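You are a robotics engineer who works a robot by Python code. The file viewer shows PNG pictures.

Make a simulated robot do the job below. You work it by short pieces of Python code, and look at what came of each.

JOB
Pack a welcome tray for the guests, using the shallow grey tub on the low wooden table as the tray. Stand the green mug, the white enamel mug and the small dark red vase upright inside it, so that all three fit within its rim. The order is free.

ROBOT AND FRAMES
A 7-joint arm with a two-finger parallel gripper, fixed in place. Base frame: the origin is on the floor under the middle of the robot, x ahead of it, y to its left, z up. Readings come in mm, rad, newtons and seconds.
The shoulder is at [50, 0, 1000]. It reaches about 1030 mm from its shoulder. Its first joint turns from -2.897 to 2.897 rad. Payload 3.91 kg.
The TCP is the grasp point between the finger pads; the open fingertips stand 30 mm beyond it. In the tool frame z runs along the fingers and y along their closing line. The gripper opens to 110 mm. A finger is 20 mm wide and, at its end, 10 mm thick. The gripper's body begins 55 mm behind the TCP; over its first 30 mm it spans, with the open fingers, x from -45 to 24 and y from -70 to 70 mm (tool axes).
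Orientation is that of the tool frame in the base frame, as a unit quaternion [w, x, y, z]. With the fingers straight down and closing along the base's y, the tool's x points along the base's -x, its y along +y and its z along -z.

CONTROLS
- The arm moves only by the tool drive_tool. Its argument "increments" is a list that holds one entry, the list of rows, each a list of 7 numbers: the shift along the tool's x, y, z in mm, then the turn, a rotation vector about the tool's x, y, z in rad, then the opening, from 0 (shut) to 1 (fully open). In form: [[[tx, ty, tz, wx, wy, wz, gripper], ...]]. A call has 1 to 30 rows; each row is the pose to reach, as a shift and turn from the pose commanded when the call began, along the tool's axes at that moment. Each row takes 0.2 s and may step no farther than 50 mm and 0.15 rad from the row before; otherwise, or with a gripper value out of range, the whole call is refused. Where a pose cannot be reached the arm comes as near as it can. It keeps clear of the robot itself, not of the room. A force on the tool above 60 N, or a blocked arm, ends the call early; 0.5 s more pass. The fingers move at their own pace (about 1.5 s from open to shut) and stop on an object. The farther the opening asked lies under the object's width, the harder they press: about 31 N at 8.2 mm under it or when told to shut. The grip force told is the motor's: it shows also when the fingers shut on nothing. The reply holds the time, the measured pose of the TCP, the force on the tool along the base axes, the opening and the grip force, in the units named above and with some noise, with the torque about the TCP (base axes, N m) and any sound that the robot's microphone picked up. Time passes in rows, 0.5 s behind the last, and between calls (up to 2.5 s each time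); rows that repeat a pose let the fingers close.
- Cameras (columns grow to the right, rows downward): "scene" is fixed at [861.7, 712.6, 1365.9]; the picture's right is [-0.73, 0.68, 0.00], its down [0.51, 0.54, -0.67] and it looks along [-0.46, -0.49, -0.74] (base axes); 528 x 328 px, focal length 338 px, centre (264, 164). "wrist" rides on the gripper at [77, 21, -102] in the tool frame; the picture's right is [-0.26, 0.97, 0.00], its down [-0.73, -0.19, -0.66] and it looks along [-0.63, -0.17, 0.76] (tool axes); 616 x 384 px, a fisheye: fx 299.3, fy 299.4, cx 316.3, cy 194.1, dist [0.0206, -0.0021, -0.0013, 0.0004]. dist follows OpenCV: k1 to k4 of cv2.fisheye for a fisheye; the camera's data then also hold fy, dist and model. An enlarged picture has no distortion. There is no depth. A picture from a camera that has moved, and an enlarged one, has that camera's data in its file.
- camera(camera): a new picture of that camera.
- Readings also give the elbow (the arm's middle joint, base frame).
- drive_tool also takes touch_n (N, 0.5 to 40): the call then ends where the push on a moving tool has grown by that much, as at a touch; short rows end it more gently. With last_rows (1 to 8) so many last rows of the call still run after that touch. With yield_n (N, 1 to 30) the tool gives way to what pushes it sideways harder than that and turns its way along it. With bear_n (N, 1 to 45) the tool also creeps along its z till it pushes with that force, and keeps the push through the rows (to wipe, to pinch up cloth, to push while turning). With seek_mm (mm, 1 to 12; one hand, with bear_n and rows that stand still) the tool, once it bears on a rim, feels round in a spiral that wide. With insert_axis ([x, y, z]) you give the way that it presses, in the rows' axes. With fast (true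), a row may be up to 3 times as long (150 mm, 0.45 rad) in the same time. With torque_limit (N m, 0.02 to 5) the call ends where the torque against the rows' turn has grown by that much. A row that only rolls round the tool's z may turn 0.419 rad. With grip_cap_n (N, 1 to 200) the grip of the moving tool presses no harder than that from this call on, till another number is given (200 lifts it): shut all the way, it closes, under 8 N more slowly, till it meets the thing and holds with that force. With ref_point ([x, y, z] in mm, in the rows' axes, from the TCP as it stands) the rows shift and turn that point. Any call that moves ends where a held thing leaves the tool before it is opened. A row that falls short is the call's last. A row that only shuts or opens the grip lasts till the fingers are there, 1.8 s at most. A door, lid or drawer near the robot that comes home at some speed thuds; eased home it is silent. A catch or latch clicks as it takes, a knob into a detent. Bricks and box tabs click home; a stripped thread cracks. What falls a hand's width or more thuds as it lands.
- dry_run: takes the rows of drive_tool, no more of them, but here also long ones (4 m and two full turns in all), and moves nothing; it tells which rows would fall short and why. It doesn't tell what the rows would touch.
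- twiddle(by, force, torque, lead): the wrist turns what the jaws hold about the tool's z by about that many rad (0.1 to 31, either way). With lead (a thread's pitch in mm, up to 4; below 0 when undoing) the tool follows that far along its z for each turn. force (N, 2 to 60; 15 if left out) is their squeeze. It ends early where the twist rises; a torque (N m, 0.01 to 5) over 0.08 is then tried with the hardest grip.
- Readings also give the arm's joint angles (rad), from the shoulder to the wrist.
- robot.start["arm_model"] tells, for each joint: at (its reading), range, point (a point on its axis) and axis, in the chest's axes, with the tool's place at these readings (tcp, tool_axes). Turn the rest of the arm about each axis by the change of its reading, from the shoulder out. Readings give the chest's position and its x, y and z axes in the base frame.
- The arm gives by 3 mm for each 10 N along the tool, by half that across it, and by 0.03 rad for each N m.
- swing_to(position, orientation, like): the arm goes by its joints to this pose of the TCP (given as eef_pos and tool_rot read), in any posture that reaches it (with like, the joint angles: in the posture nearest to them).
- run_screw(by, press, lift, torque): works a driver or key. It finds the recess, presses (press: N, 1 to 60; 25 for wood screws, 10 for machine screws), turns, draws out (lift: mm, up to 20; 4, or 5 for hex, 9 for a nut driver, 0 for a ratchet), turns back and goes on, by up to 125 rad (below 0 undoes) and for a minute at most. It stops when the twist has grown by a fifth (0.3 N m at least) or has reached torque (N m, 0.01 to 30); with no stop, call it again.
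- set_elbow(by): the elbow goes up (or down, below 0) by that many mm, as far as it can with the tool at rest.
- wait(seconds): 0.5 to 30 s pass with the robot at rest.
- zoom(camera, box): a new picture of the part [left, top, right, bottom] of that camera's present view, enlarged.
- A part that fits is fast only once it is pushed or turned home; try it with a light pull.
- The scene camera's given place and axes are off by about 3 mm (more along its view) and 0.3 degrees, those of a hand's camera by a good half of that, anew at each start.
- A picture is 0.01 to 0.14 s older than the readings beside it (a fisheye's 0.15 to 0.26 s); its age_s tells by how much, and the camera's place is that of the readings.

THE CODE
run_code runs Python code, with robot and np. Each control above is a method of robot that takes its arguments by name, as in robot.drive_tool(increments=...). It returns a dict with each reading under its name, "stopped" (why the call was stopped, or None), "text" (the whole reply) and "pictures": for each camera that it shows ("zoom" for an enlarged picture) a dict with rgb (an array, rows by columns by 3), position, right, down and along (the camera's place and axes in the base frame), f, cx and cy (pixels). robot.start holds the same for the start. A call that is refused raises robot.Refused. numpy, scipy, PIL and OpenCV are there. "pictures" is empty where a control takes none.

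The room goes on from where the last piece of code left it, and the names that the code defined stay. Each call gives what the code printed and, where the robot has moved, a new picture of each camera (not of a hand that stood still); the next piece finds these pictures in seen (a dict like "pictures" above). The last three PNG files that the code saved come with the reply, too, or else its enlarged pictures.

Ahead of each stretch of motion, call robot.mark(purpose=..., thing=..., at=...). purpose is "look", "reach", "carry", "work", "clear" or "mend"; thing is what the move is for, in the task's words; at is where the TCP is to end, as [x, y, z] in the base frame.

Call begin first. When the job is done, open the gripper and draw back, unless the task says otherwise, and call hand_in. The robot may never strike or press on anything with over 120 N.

Request:
begin()

```text
The code runs in /workdir/runs/start0.
t: 0.0
eef_pos: [167.5, 382.8, 916.8]
tool_rot: [0.001, -0.001, 1.0, 0.0]
contact_force: [-0.4, -0.4, -0.2]
wrist_torque: [0.03, -0.03, -0.01]
width: 110.4
finger_force: 0.1
joint angles: [-1.21, 0.182, 0.066, 2.271, -0.019, 0.689, 1.29]
elbow: [91.0, 110.2, 1407.2]
chest position: [0.6, 0.4, 1000.6]
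chest axes: [[1.0, 0.0004, 0.0], [-0.0004, 1.0, -0.0001], [0.0, 0.0001, 1.0]]
at 0 s; pictures: scene, wrist
```

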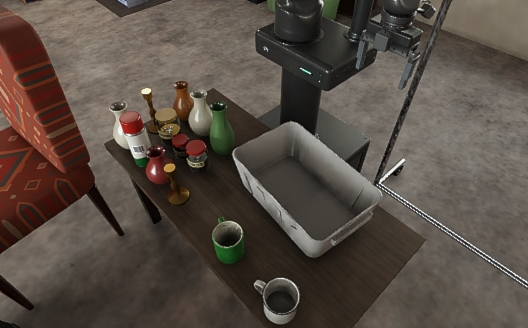

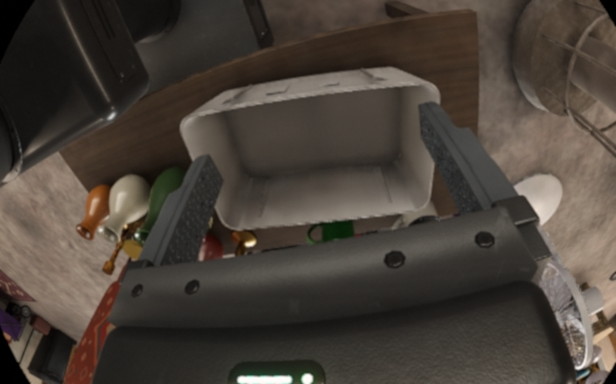

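```python
import numpy as np, json
from PIL import Image
s=robot.start
print(s.keys())
for k,v in s.items():
    if k not in('pictures',): print(k,v)
for c,p in s['pictures'].items():
    print(c,{k:v for k,v in p.items() if k!='rgb'})
z1=robot.zoom(camera='scene',box=[90,70,260,220])
z2=robot.zoom(camera='scene',box=[190,200,330,328])
z3=robot.zoom(camera='scene',box=[220,110,400,270])
for z in (z1,z2,z3):
    p=z['pictures']['zoom']; print(p['rgb'].shape,{k:v for k,v in p.items() if k!='rgb'})
```

```text
dict_keys(['stopped', 'text', 't', 'eef_pos', 'tool_rot', 'contact_force', 'wrist_torque', 'width', 'finger_force', 'joint angles', 'elbow', 'chest position', 'chest axes', 'pictures', 'arm_model'])
stopped None
text t: 0.0
eef_pos: [167.5, 382.8, 916.8]
tool_rot: [0.001, -0.001, 1.0, 0.0]
contact_force: [-0.4, -0.4, -0.2]
wrist_torque: [0.03, -0.03, -0.01]
width: 110.4
finger_force: 0.1
joint angles: [-1.21, 0.182, 0.066, 2.271, -0.019, 0.689, 1.29]
elbow: [91.0, 110.2, 1407.2]
chest position: [0.6, 0.4, 1000.6]
chest axes: [[1.0, 0.0004, 0.0], [-0.0004, 1.0, -0.0001], [0.0, 0.0001, 1.0]]
t 0.0
eef_pos [167.5, 382.8, 916.8]
tool_rot [0.001, -0.001, 1.0, 0.0]
contact_force [-0.4, -0.4, -0.2]
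wrist_torque [0.03, -0.03, -0.01]
width 110.4
finger_force 0.1
joint angles [-1.21, 0.182, 0.066, 2.271, -0.019, 0.689, 1.29]
elbow [91.0, 110.2, 1407.2]
chest position [0.6, 0.4, 1000.6]
chest axes [[1.0, 0.0004, 0.0], [-0.0004, 1.0, -0.0001], [0.0, 0.0001, 1.0]]
arm_model {'at': [-1.20934, 0.18204, 0.0665, 2.27015, -0.01885, 0.68993, 1.28893], 'range': [[-2.86234, 2.86234], [-1.46608, 2.05949], [-2.56563, 2.56563], [0.03491, 2.56563], [-2.86234, 2.86234], [-2.00713, 2.00713], [-3.00197, 3.00197]], 'point': [[50.0, -0.1, -179.8], [50.0, -0.1, 0.2], [58.0, 21.3, 124.2], [88.1, 108.3, 406.2], [120.0, 215.7, 332.6], [168.0, 382.0, 122.9], [168.0, 382.0, 52.9]], 'axis': [[0.0, 0.0001, -1.0], [-0.9354, 0.3536, 0.0], [0.064, 0.1692, 0.9835], [-0.9564, 0.2917, 0.012], [0.1768, 0.6115, -0.7712], [-0.9606, 0.2778, 0.0], [0.0, 0.0001, -1.0]], 'slides': [False, False, False, False, False, False, False], 'tcp': [168.1, 382.0, -82.1], 'tool_axes': [[-1.0, -0.0003, 0.0], [-0.0003, 1.0, 0.0001], [0.0, 0.0001, -1.0]]}
scene {'position': array([ 861.7,  712.6, 1365.9]), 'right': array([-0.7294,  0.6841,  0.    ]), 'down': array([ 0.5094,  0.5432, -0.6674]), 'along': array([-0.4565, -0.4868, -0.7447]), 'f': 338.1, 'cx': 264.0, 'cy': 164.0, 'age_s': 0.13}
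wrist {'position': array([  90.7,  403.2, 1021.1]), 'right': array([ 2.571e-01,  9.664e-01, -9.000e-04]), 'down': array([ 0.7302, -0.1936,  0.6553]), 'along': array([ 0.6331, -0.1691, -0.7554]), 'f': 299.3, 'cx': 316.3, 'cy': 194.1, 'fy': 299.4, 'dist': array([ 0.0206, -0.0021, -0.0013,  0.0004]), 'model': 'fisheye', 'age_s': 0.218}
(328, 528, 3) {'position': array([ 861.7,  712.6, 1365.9]), 'right': array([-0.7294,  0.6841,  0.    ]), 'down': array([ 0.5094,  0.5432, -0.6674]), 'along': array([-0.4565, -0.4868, -0.7447]), 'f': 739.3, 'cx': 458.6, 'cy': 205.5, 'age_s': 0.13}
(328, 528, 3) {'position': array([ 861.7,  712.6, 1365.9]), 'right': array([-0.7294,  0.6841,  0.    ]), 'down': array([ 0.5094,  0.5432, -0.6674]), 'along': array([-0.4565, -0.4868, -0.7447]), 'f': 866.4, 'cx': 274.2, 'cy': -92.2, 'age_s': 0.13}
(328, 528, 3) {'position': array([ 861.7,  712.6, 1365.9]), 'right': array([-0.7294,  0.6841,  0.    ]), 'down': array([ 0.5094,  0.5432, -0.6674]), 'along': array([-0.4565, -0.4868, -0.7447]), 'f': 693.1, 'cx': 169.7, 'cy': 110.7, 'age_s': 0.13}
at 0 s; pictures: 002_zoom.png, 003_zoom.png, 004_zoom.png
```

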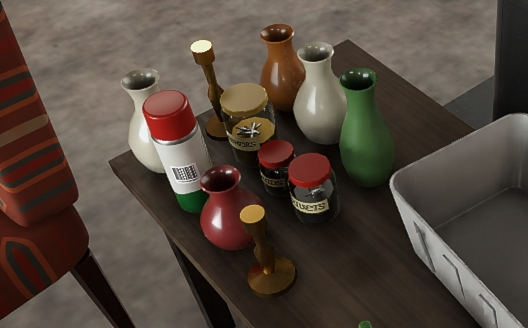

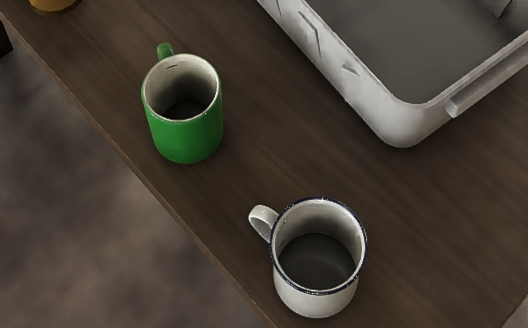

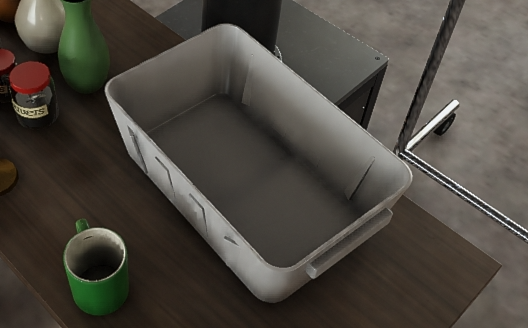

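```python
import cv2
from scipy.spatial.transform import Rotation as R
def ray(p,u,v):
    if p.get('model')=='fisheye':
        K=np.array([[p['f'],0,p['cx']],[0,p['fy'],p['cy']],[0,0,1.]])
        x=(u-p['cx'])/p['f']; y=(v-p['cy'])/p['fy']
        td=np.hypot(x,y); th=td
        k=p['dist']
        for _ in range(20):
            th=td/(1+k[0]*th**2+k[1]*th**4+k[2]*th**6+k[3]*th**8)
        d=np.array([x/td*np.sin(th),y/td*np.sin(th),np.cos(th)]) if td>1e-9 else np.array([0,0,1.])
    else:
        d=np.array([(u-p['cx'])/p['f'],(v-p['cy'])/p.get('fy',p['f']),1.])
    w=d[0]*np.array(p['right'])+d[1]*np.array(p['down'])+d[2]*np.array(p['along'])
    return np.array(p['position'],float),w/np.linalg.norm(w)
def onz(p,u,v,z):
    o,d=ray(p,u,v); return o+d*(z-o[2])/d[2]
def proj(p,X):
    X=np.atleast_2d(np.array(X,float))-np.array(p['position'])
    x=X@np.array(p['right']);y=X@np.array(p['down']);z=X@np.array(p['along'])
    if p.get('model')=='fisheye':
        r=np.hypot(x,y); th=np.arctan2(r,z);k=p['dist']
        td=th*(1+k[0]*th**2+k[1]*th**4+k[2]*th**6+k[3]*th**8)
        return np.c_[p['cx']+p['f']*td*x/r,p['cy']+p['fy']*td*y/r]
    return np.c_[p['cx']+p['f']*x/z,p['cy']+p.get('fy',p['f'])*y/z]
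def tri(*obs):
    A=np.zeros((3,3));b=np.zeros(3);rs=[]
    for p,u,v in obs:
        o,d=ray(p,u,v);M=np.eye(3)-np.outer(d,d);A+=M;b+=M@o;rs.append((o,M))
    X=np.linalg.solve(A,b)
    return X.round(1),[round(float(np.linalg.norm(M@(X-o))),1) for o,M in rs]
def Z(cam,box): return robot.zoom(camera=cam,box=box)['pictures']['zoom']
def save(p,name,sc=2,pts=None,curves=None):
    im=cv2.resize(np.ascontiguousarray(p['rgb']),None,fx=sc,fy=sc,interpolation=cv2.INTER_CUBIC)
    if curves:
        for c in curves:
            q=(proj(p,c)+0.5)*sc-0.5
            cv2.polylines(im,[(q*16).round().astype(np.int32)],False,(0,255,255),1,cv2.LINE_AA,4)
    if pts is not None:
        for q in (proj(p,pts)+0.5)*sc-0.5:
            cv2.circle(im,(int(round(q[0])),int(round(q[1]))),3,(255,0,255),1)
    Image.fromarray(im).save(name)
S0=s['pictures']['scene'];W0=s['pictures']['wrist']
save(S0,'a.png',3);save(W0,'b.png',2.5)
w1=Z('wrist',[160,40,460,260]); save(w1,'c.png',2)
print({k:v for k,v in w1.items() if k!='rgb'})
```

```text
{'position': array([  90.7,  403.2, 1021.1]), 'right': array([ 2.571e-01,  9.664e-01, -9.000e-04]), 'down': array([ 0.7302, -0.1936,  0.6553]), 'along': array([ 0.6331, -0.1691, -0.7554]), 'f': 511.8, 'cx': 323.3, 'cy': 404.5, 'age_s': 0.218}
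at 0 s; pictures: a.png, b.png, c.png
```

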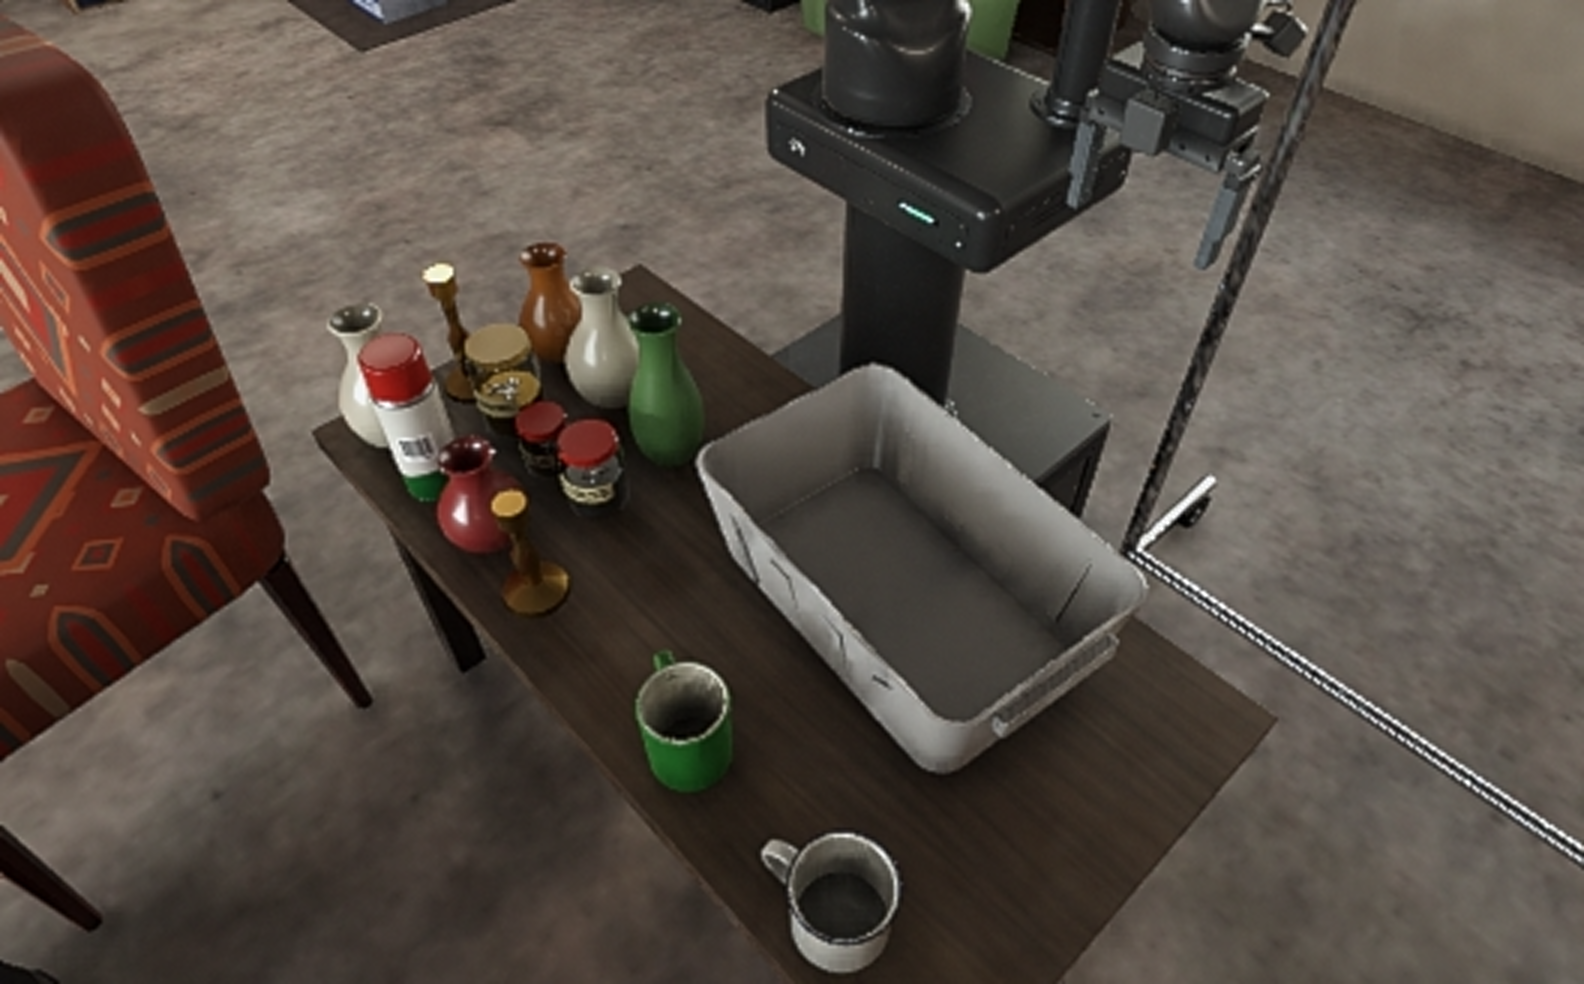

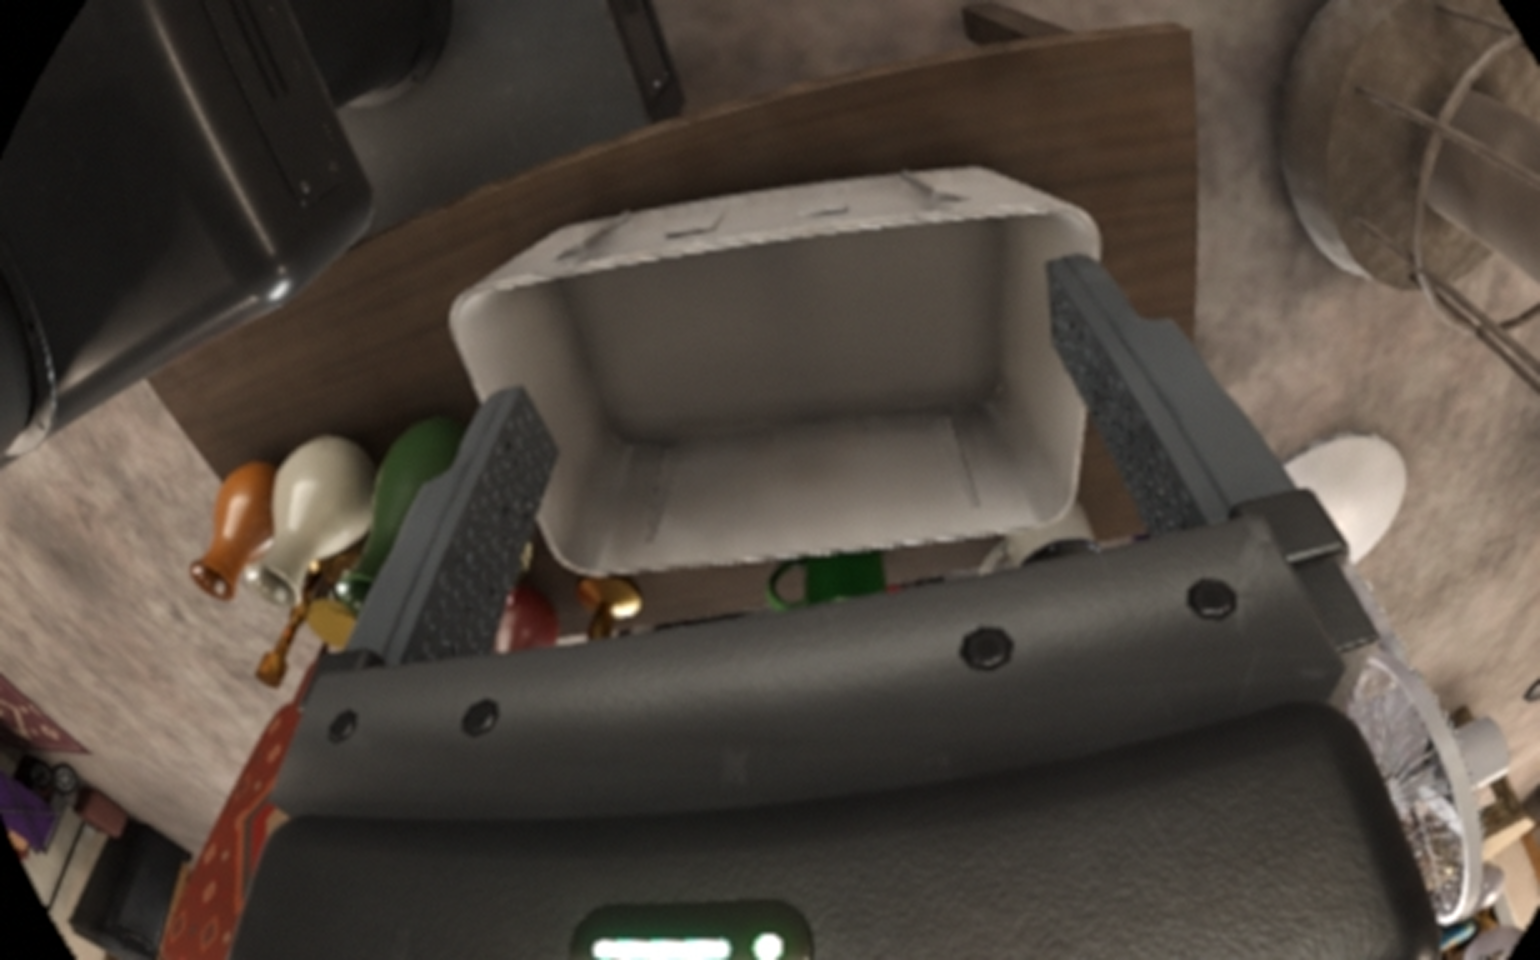

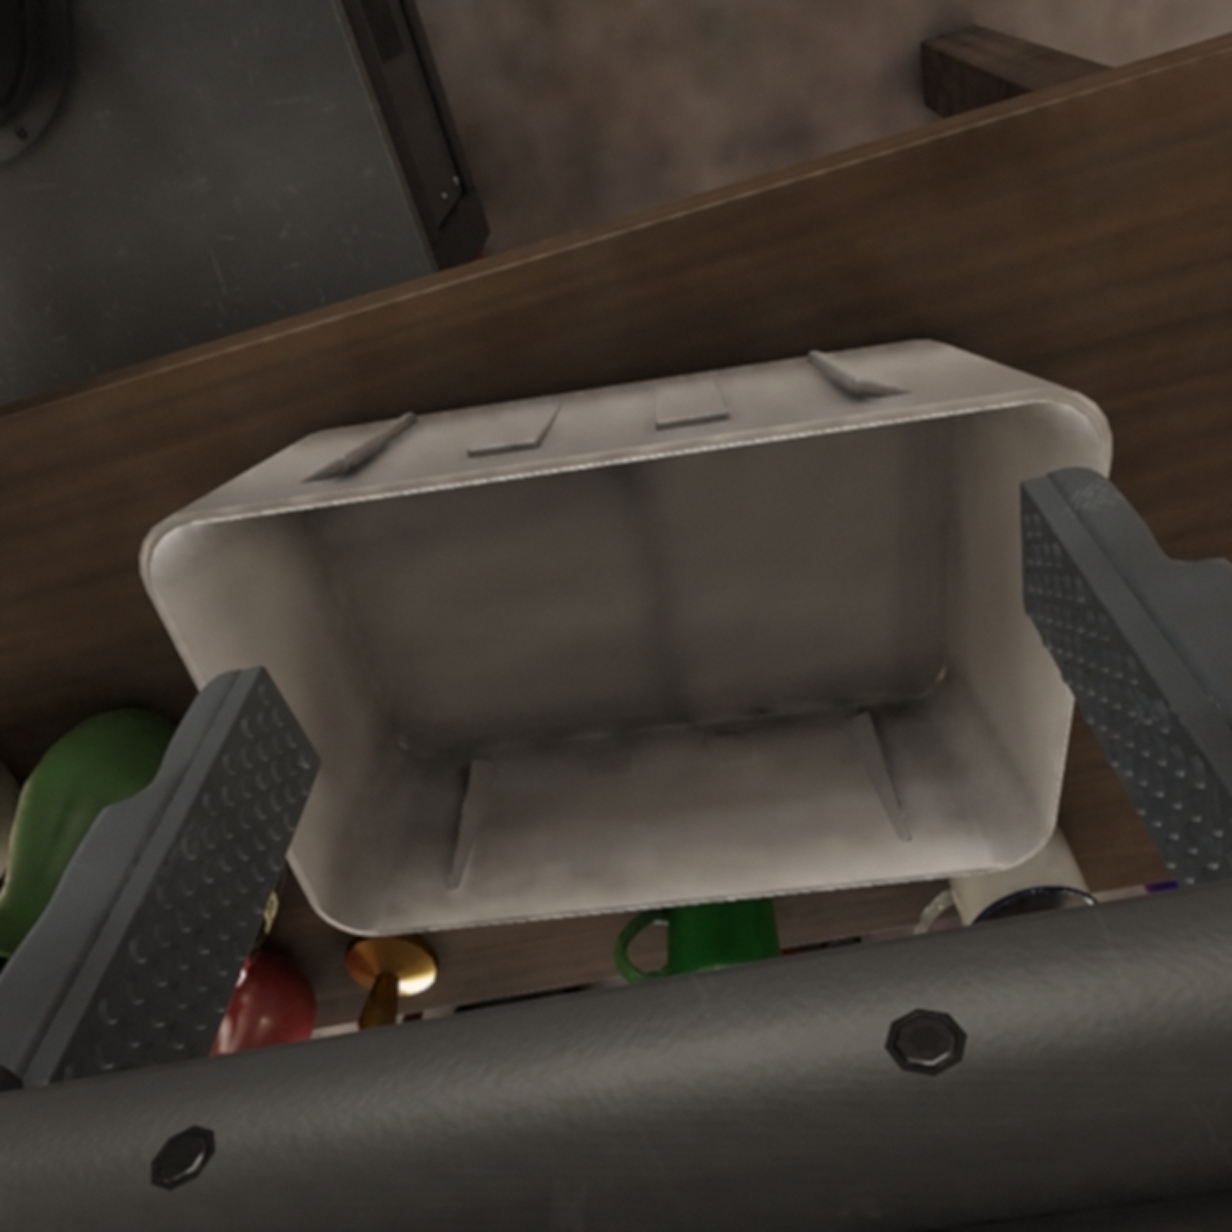

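```python
def u(x,y,sc): return ((x+.5)/sc-.5,(y+.5)/sc-.5)
print('corner',tri((S0,*u(1277,718,3)),(W0,*u(1190,31,2.5))))
print('orange top',tri((S0,*u(543,254,3)),(W0,*u(213,579,2.5))))
print('candle top',tri((S0,*u(438,273,3)),(W0,*u(270,676,2.5))))
print('tub c near-right',tri((S0,*u(872,365,3)),(w1,*u(150,540,2))))
print('tub c near-left',tri((S0,*u(1146,583,3)),(w1,*u(1095,405,2))))
print('tub c far-left',tri((S0,*u(952,722,3)),(w1,*u(1040,855,2))))
print('tub c far-right',tri((S0,*u(698,458,3)),(w1,*u(335,925,2))))
zg=Z('scene',[195,210,265,270]);zw=Z('scene',[245,268,315,328]);zv=Z('scene',[125,138,200,208])
for p,n in((zg,'a'),(zw,'b'),(zv,'c')): save(p,n+'.png',2.5); print(p['f'],p['cx'],p['cy'])
```

```text
corner (array([190.4, 670.8, 495.9]), [3.7, 3.7])
orange top (array([ 376.2, -245.9,  647. ]), [0.1, 0.1])
candle top (array([ 499.9, -267. ,  668.8]), [0.7, 0.7])
tub c near-right (array([222.5, 157.6, 634.7]), [0.7, 0.7])
tub c near-left (array([261.8, 529.5, 639.5]), [2.2, 2.2])
tub c far-left (array([491.9, 504.4, 639.7]), [0.2, 0.2])
tub c far-right (array([449.9, 131.8, 635.1]), [3.1, 3.1])
1848.2 449.9 -251.5
1848.2 176.5 -568.5
1584.2 739.6 121.8
at 0 s; pictures: a.png, b.png, c.png
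```

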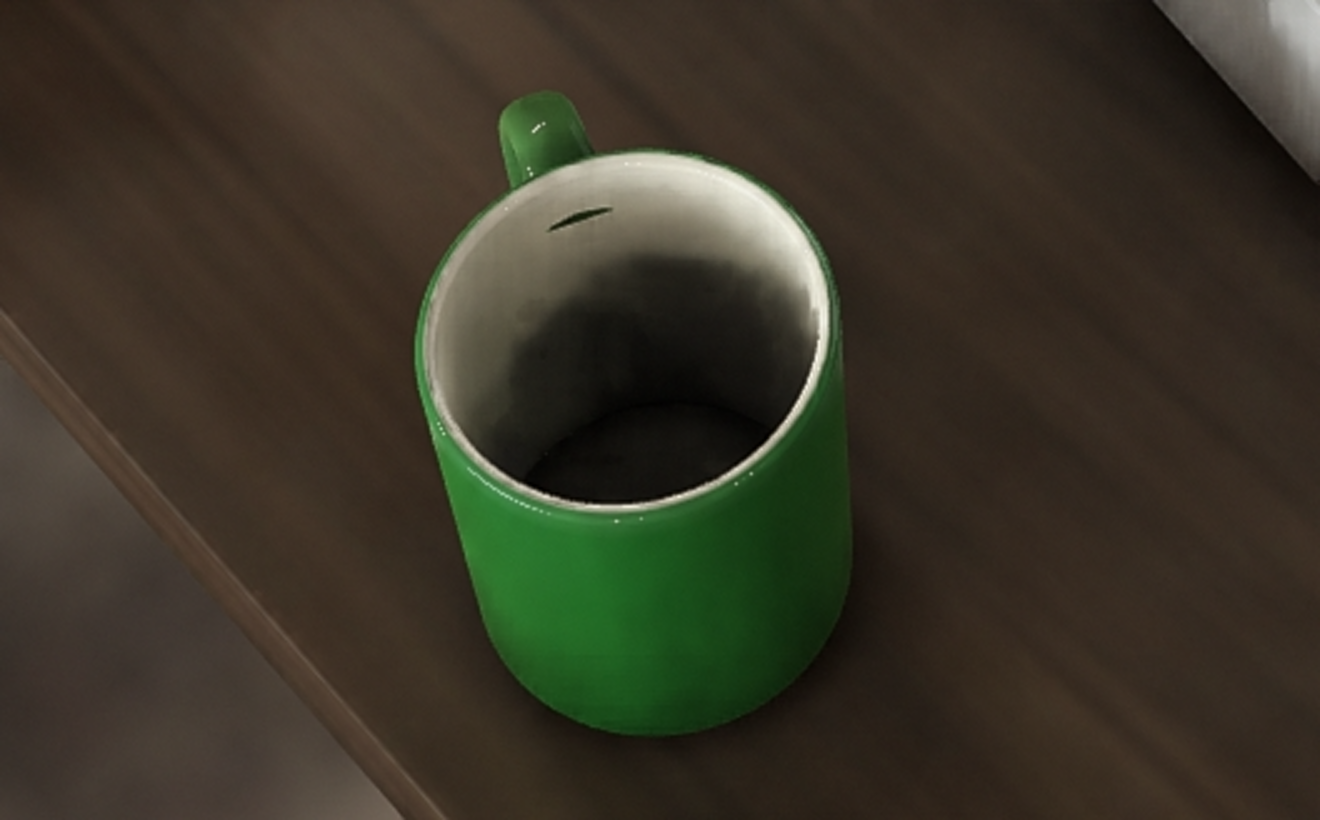

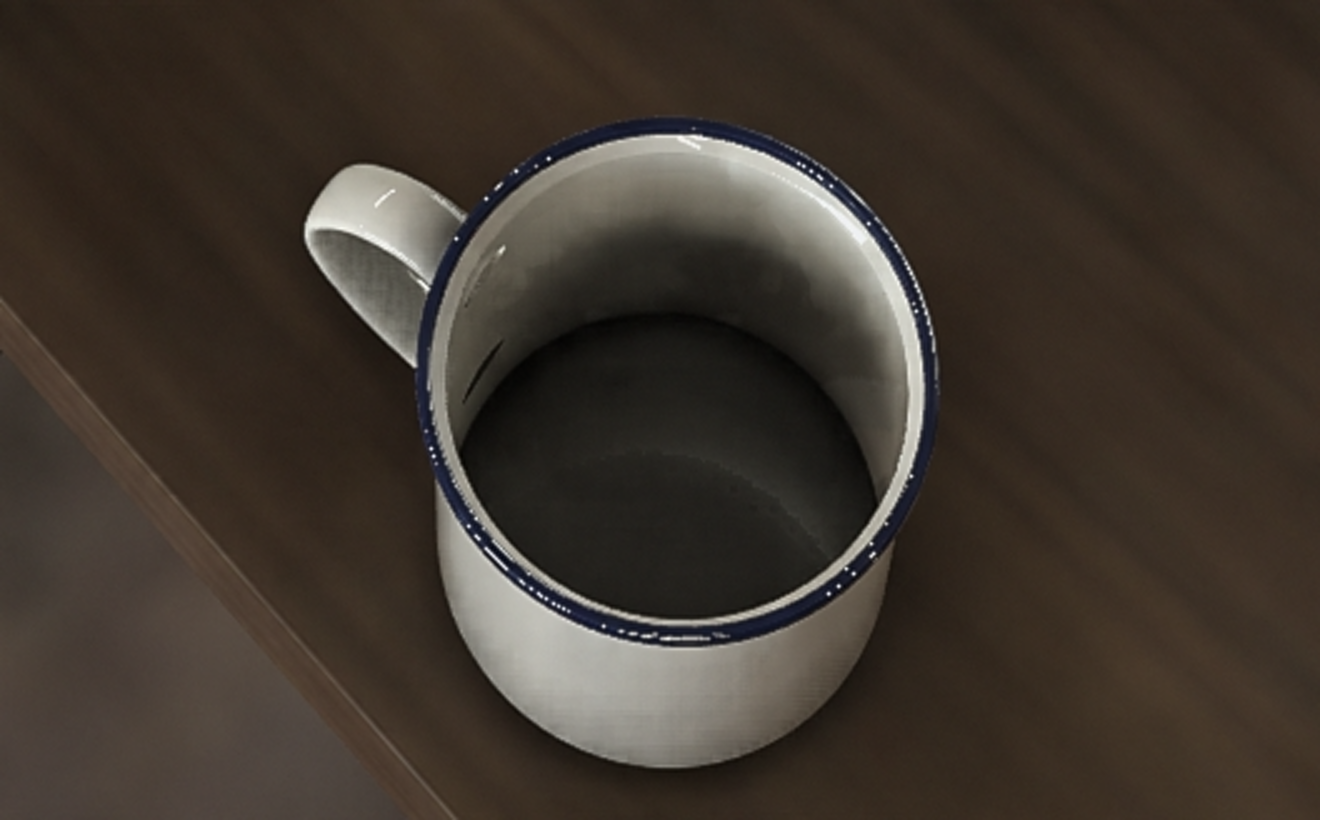

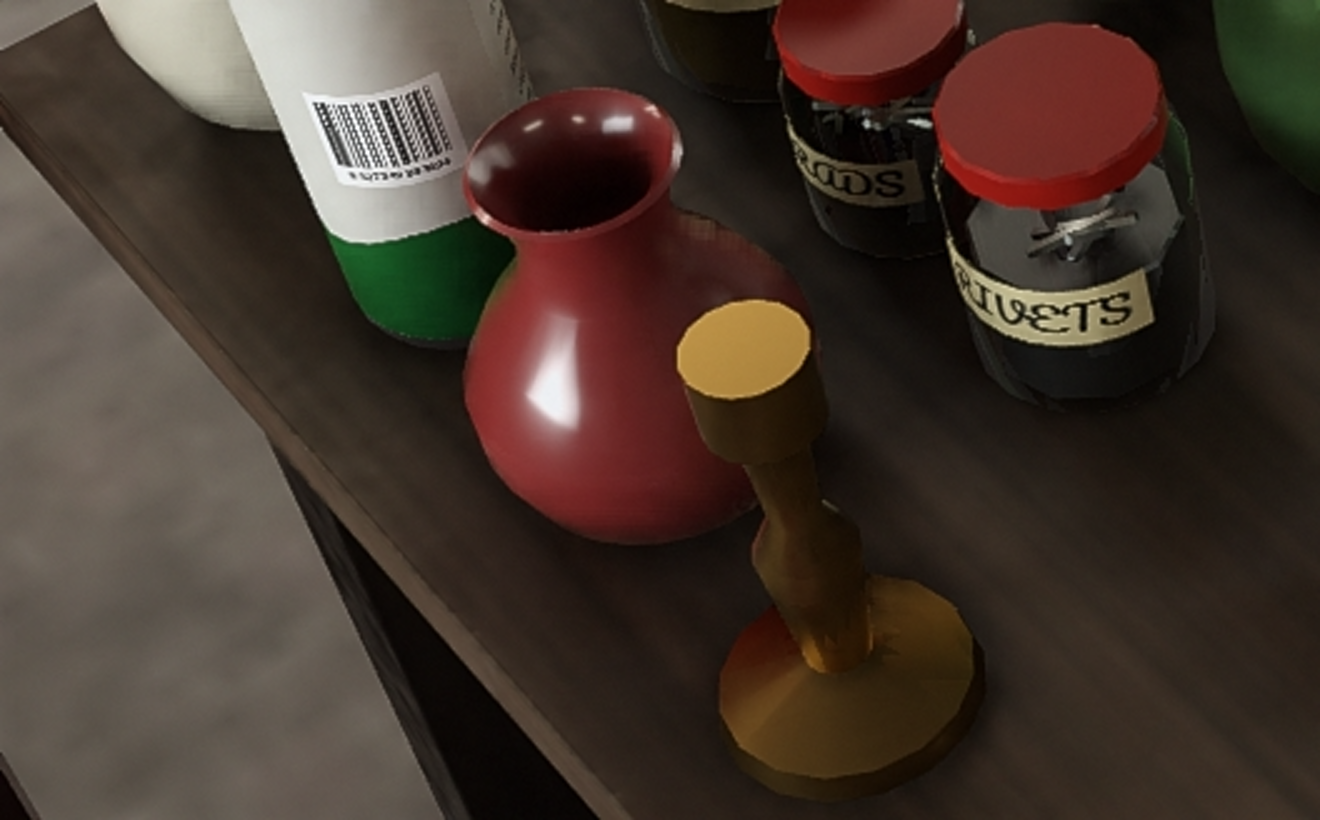

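```python
wc=Z('wrist',[440,0,510,50]); sc_=Z('scene',[385,215,455,265]); zc=Z('scene',[100,95,200,210])
save(wc,'a.png',1.5);save(sc_,'b.png',2);save(zc,'c.png',3)
```

```text
at 0 s; pictures: a.png, b.png, c.png
```

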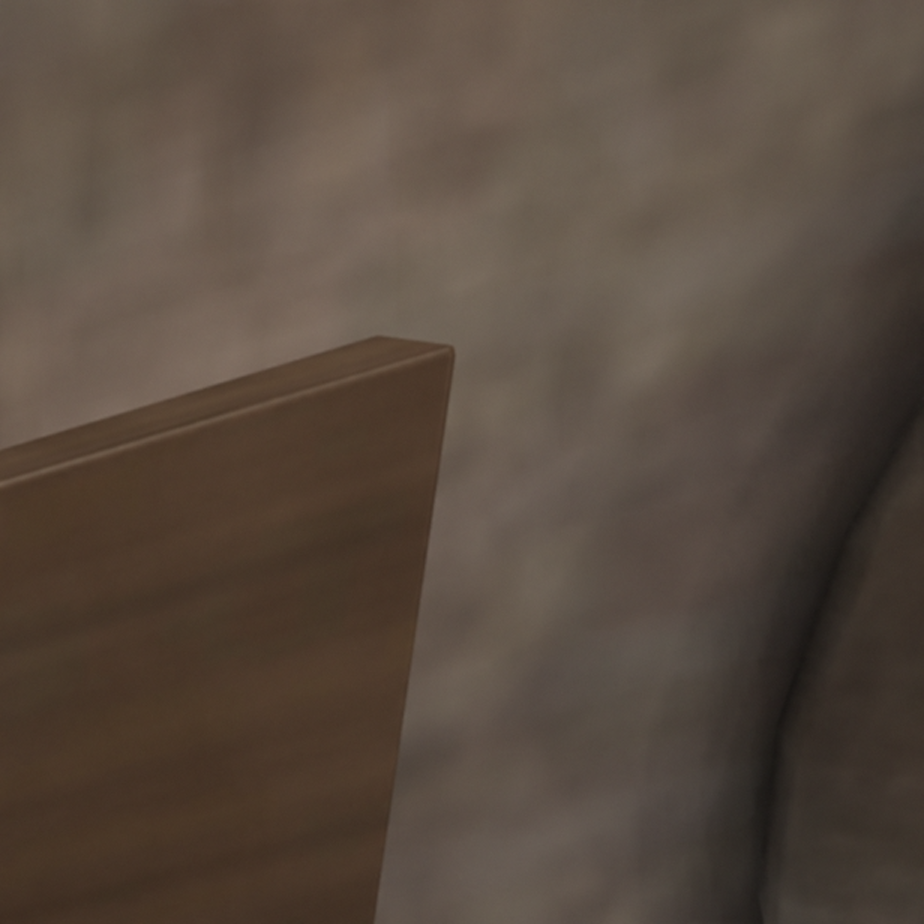

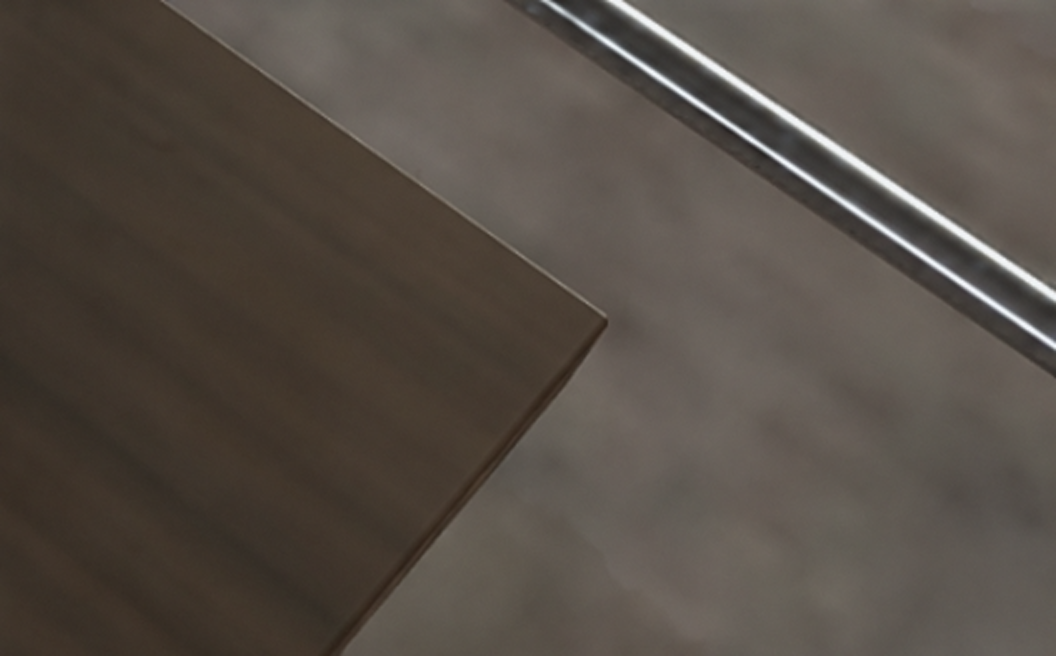

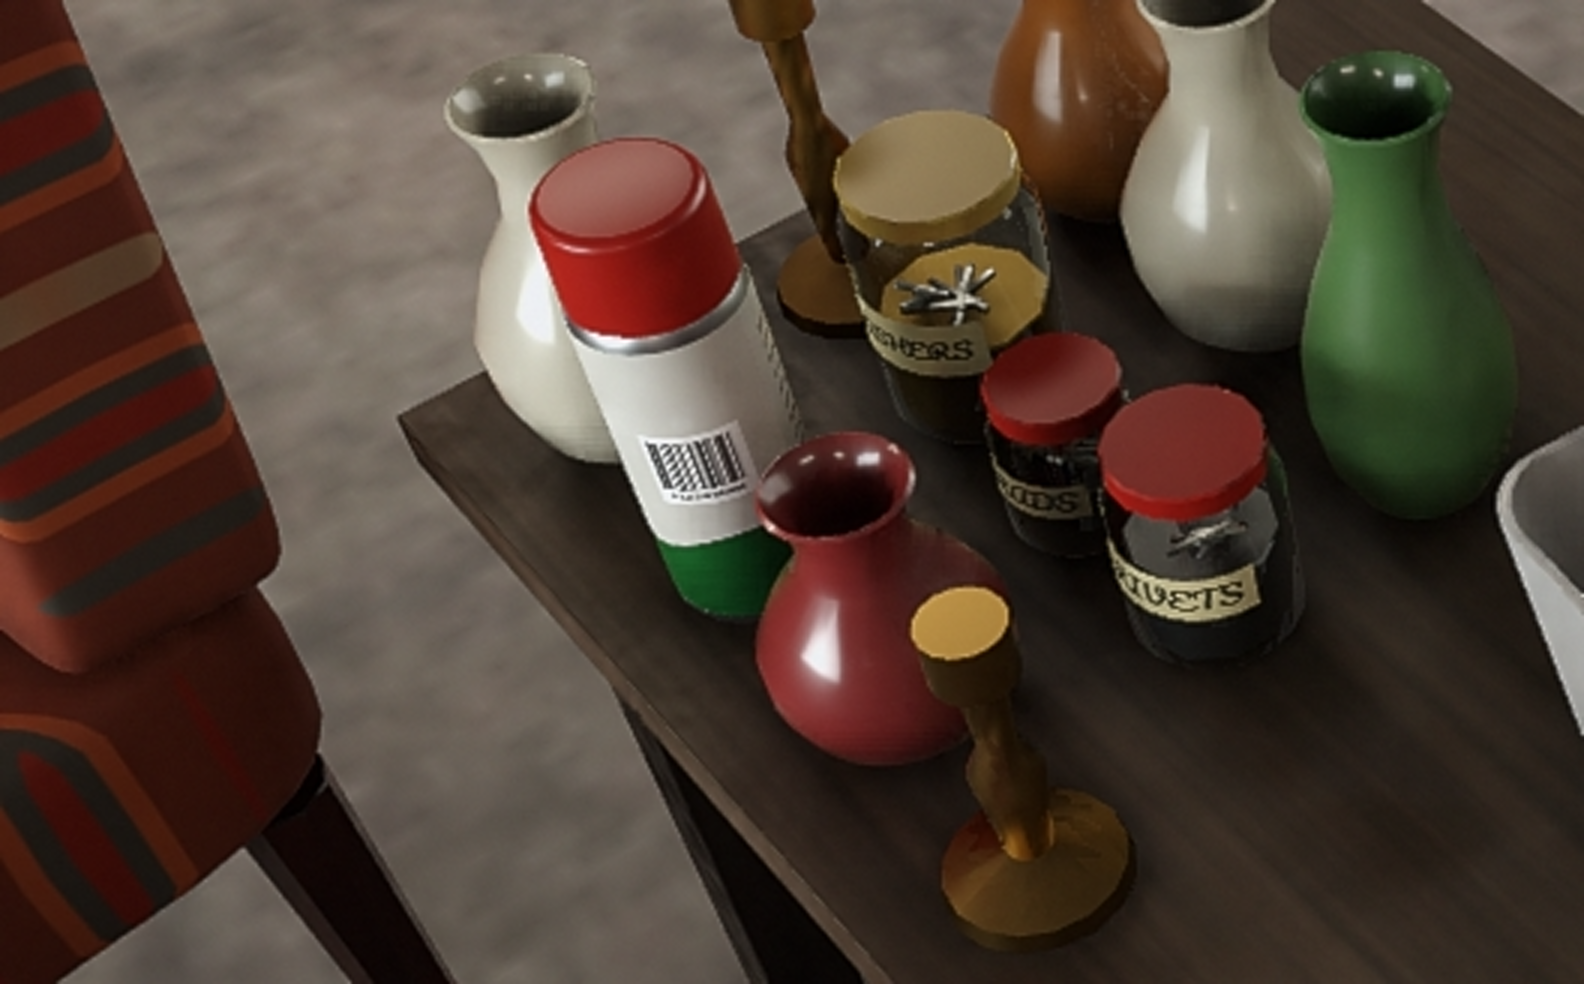

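```python
from scipy.optimize import least_squares
print('corner',tri((sc_,*u(606,318,2)),(wc,*u(452,349,1.5))))
def circ(p,pts,sc,z):
    P=np.array([onz(p,*u(x,y,sc),z)[:2] for x,y in pts])
    r=least_squares(lambda c:np.linalg.norm(P-c[:2],axis=1)-c[2],[*P.mean(0),30])
    return r.x.round(1),round(float(np.abs(r.fun).max()),1)
def cyl(p,top,bot,sc,zt,dr=None):
    def f(c):
        P=np.array([onz(p,*u(x,y,sc),c[3])[:2] for x,y in top]);Q=np.array([onz(p,*u(x,y,sc),zt)[:2] for x,y in bot])
        return np.r_[np.linalg.norm(P-c[:2],axis=1)-c[2],np.linalg.norm(Q-c[:2],axis=1)-c[4],0 if dr is None else 5*(c[2]-dr-c[4])]
    m=onz(p,*u(*np.mean(top,0),sc),zt+90)
    r=least_squares(f,[m[0],m[1],35,zt+90,35]);return r.x.round(1),round(float(np.abs(r.fun).max()),1)
gt=[(416,345),(440,260),(510,188),(640,149),(750,176),(825,255),(839,320),(800,430),(720,493),(620,517),(520,495),(445,430)]
gb=[(490,640),(540,700),(600,728),(660,736),(730,722),(800,672),(845,600)]
wt=[(417,370),(445,250),(530,158),(670,117),(800,155),(900,250),(939,380),(905,520),(810,610),(680,647),(550,612),(455,515)]
wb=[(445,590),(490,680),(570,745),(670,768),(770,742),(850,670),(885,590)]
vt=[(463,185),(490,128),(540,97),(600,87),(660,105),(683,150),(660,200),(610,232),(550,243),(490,225)]
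ct=[(678,358),(700,318),(760,300),(800,315),(810,345),(785,383),(730,399),(690,385)]
cb=[(725,735),(765,783),(830,800),(900,785),(960,740),(985,680)]
for zt in(496,500):
    print(zt,'green',cyl(zg,gt,gb,2.5,zt+2),cyl(zg,gt,gb,2.5,zt+2,0))
    print('white',cyl(zw,wt,wb,2.5,zt+5),cyl(zw,wt,wb,2.5,zt+5,3))
    print('candle',cyl(zv,ct,cb,2.5,zt))
for z in(600,610,620,630,640): print(z,'vase top',circ(zv,vt,2.5,z))
kt=[(533,205),(560,163),(630,138),(690,155),(706,190),(670,232),(600,250),(550,235)]
kb=[(675,585),(700,610),(740,620),(765,617)]
print('can',cyl(zc,kt,kb,3,498,-2))
for z in (680,700,720): print(z,circ(zc,kt,3,z))
o,d=ray(zv,*u(643,372,2.5))
for z in(535,540,545,550): print('vase belly',onz(zv,*u(643,372,2.5),z).round(1))
for q in[(0,310),(440,818)]: print('edge',onz(zg,*u(*q,2.5),498))
print(onz(zc,*u(400,417,3),498))
```

```text
corner (array([189.5, 672.2, 495.5]), [3.7, 3.7])
496 green (array([622.1, 319. ,  39.8, 590.6,  38.5]), 0.4) (array([621.2, 317.7,  39.8, 587.9,  39.8]), 0.7)
white (array([628.7, 522.6,  44.7, 575.6,  41.3]), 0.5) (array([628.3, 522.3,  44.7, 574.5,  41.7]), 0.6)
candle (array([622. ,  61.9,  16.1, 637.4,  35.2]), 0.3)
500 green (array([623.2, 320.8,  39.6, 594.2,  38.3]), 0.4) (array([622.3, 319.5,  39.6, 591.5,  39.6]), 0.7)
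white (array([629.8, 523.5,  44.5, 579.3,  41.1]), 0.5) (array([629.4, 523.2,  44.5, 578.2,  41.5]), 0.6)
candle (array([623.1,  64.9,  16. , 640.8,  35. ]), 0.3)
600 vase top (array([606.9, -59.4,  28.9]), 0.4)
610 vase top (array([610.2, -49.4,  28.6]), 0.4)
620 vase top (array([613.5, -39.3,  28.2]), 0.4)
630 vase top (array([616.9, -29.2,  27.8]), 0.4)
640 vase top (array([620.2, -19.1,  27.4]), 0.4)
can (array([ 617.1, -148.1,   30.5,  691.5,   32.5]), 1.5)
680 (array([ 612.5, -162.7,   30.8]), 1.4)
700 (array([ 619.8, -137.2,   29.9]), 1.4)
720 (array([ 627.1, -111.7,   29. ]), 1.4)
vase belly [613.7 -41.5 535. ]
vase belly [615.1 -37.  540. ]
vase belly [616.6 -32.4 545. ]
vase belly [618.1 -27.9 550. ]
edge [688.73464167 177.01812021 498.        ]
edge [689.79972    331.88104721 498.        ]
[ 686.49293307 -326.11787236  498.        ]
at 0 s; pictures: none, as the robot has not moved
```

```python
zt1=Z('scene',[225,115,390,262]); zgr=Z('scene',[335,0,455,100]); 
save(zt1,'a.png',3);save(zgr,'b.png',2.5)
im=w1['rgb'].astype(float); im=np.clip((im-30)*2.2,0,255).astype(np.uint8)
save({**w1,'rgb':im},'c.png',2)
```

```text
at 0 s; pictures: a.png, b.png, c.png
```

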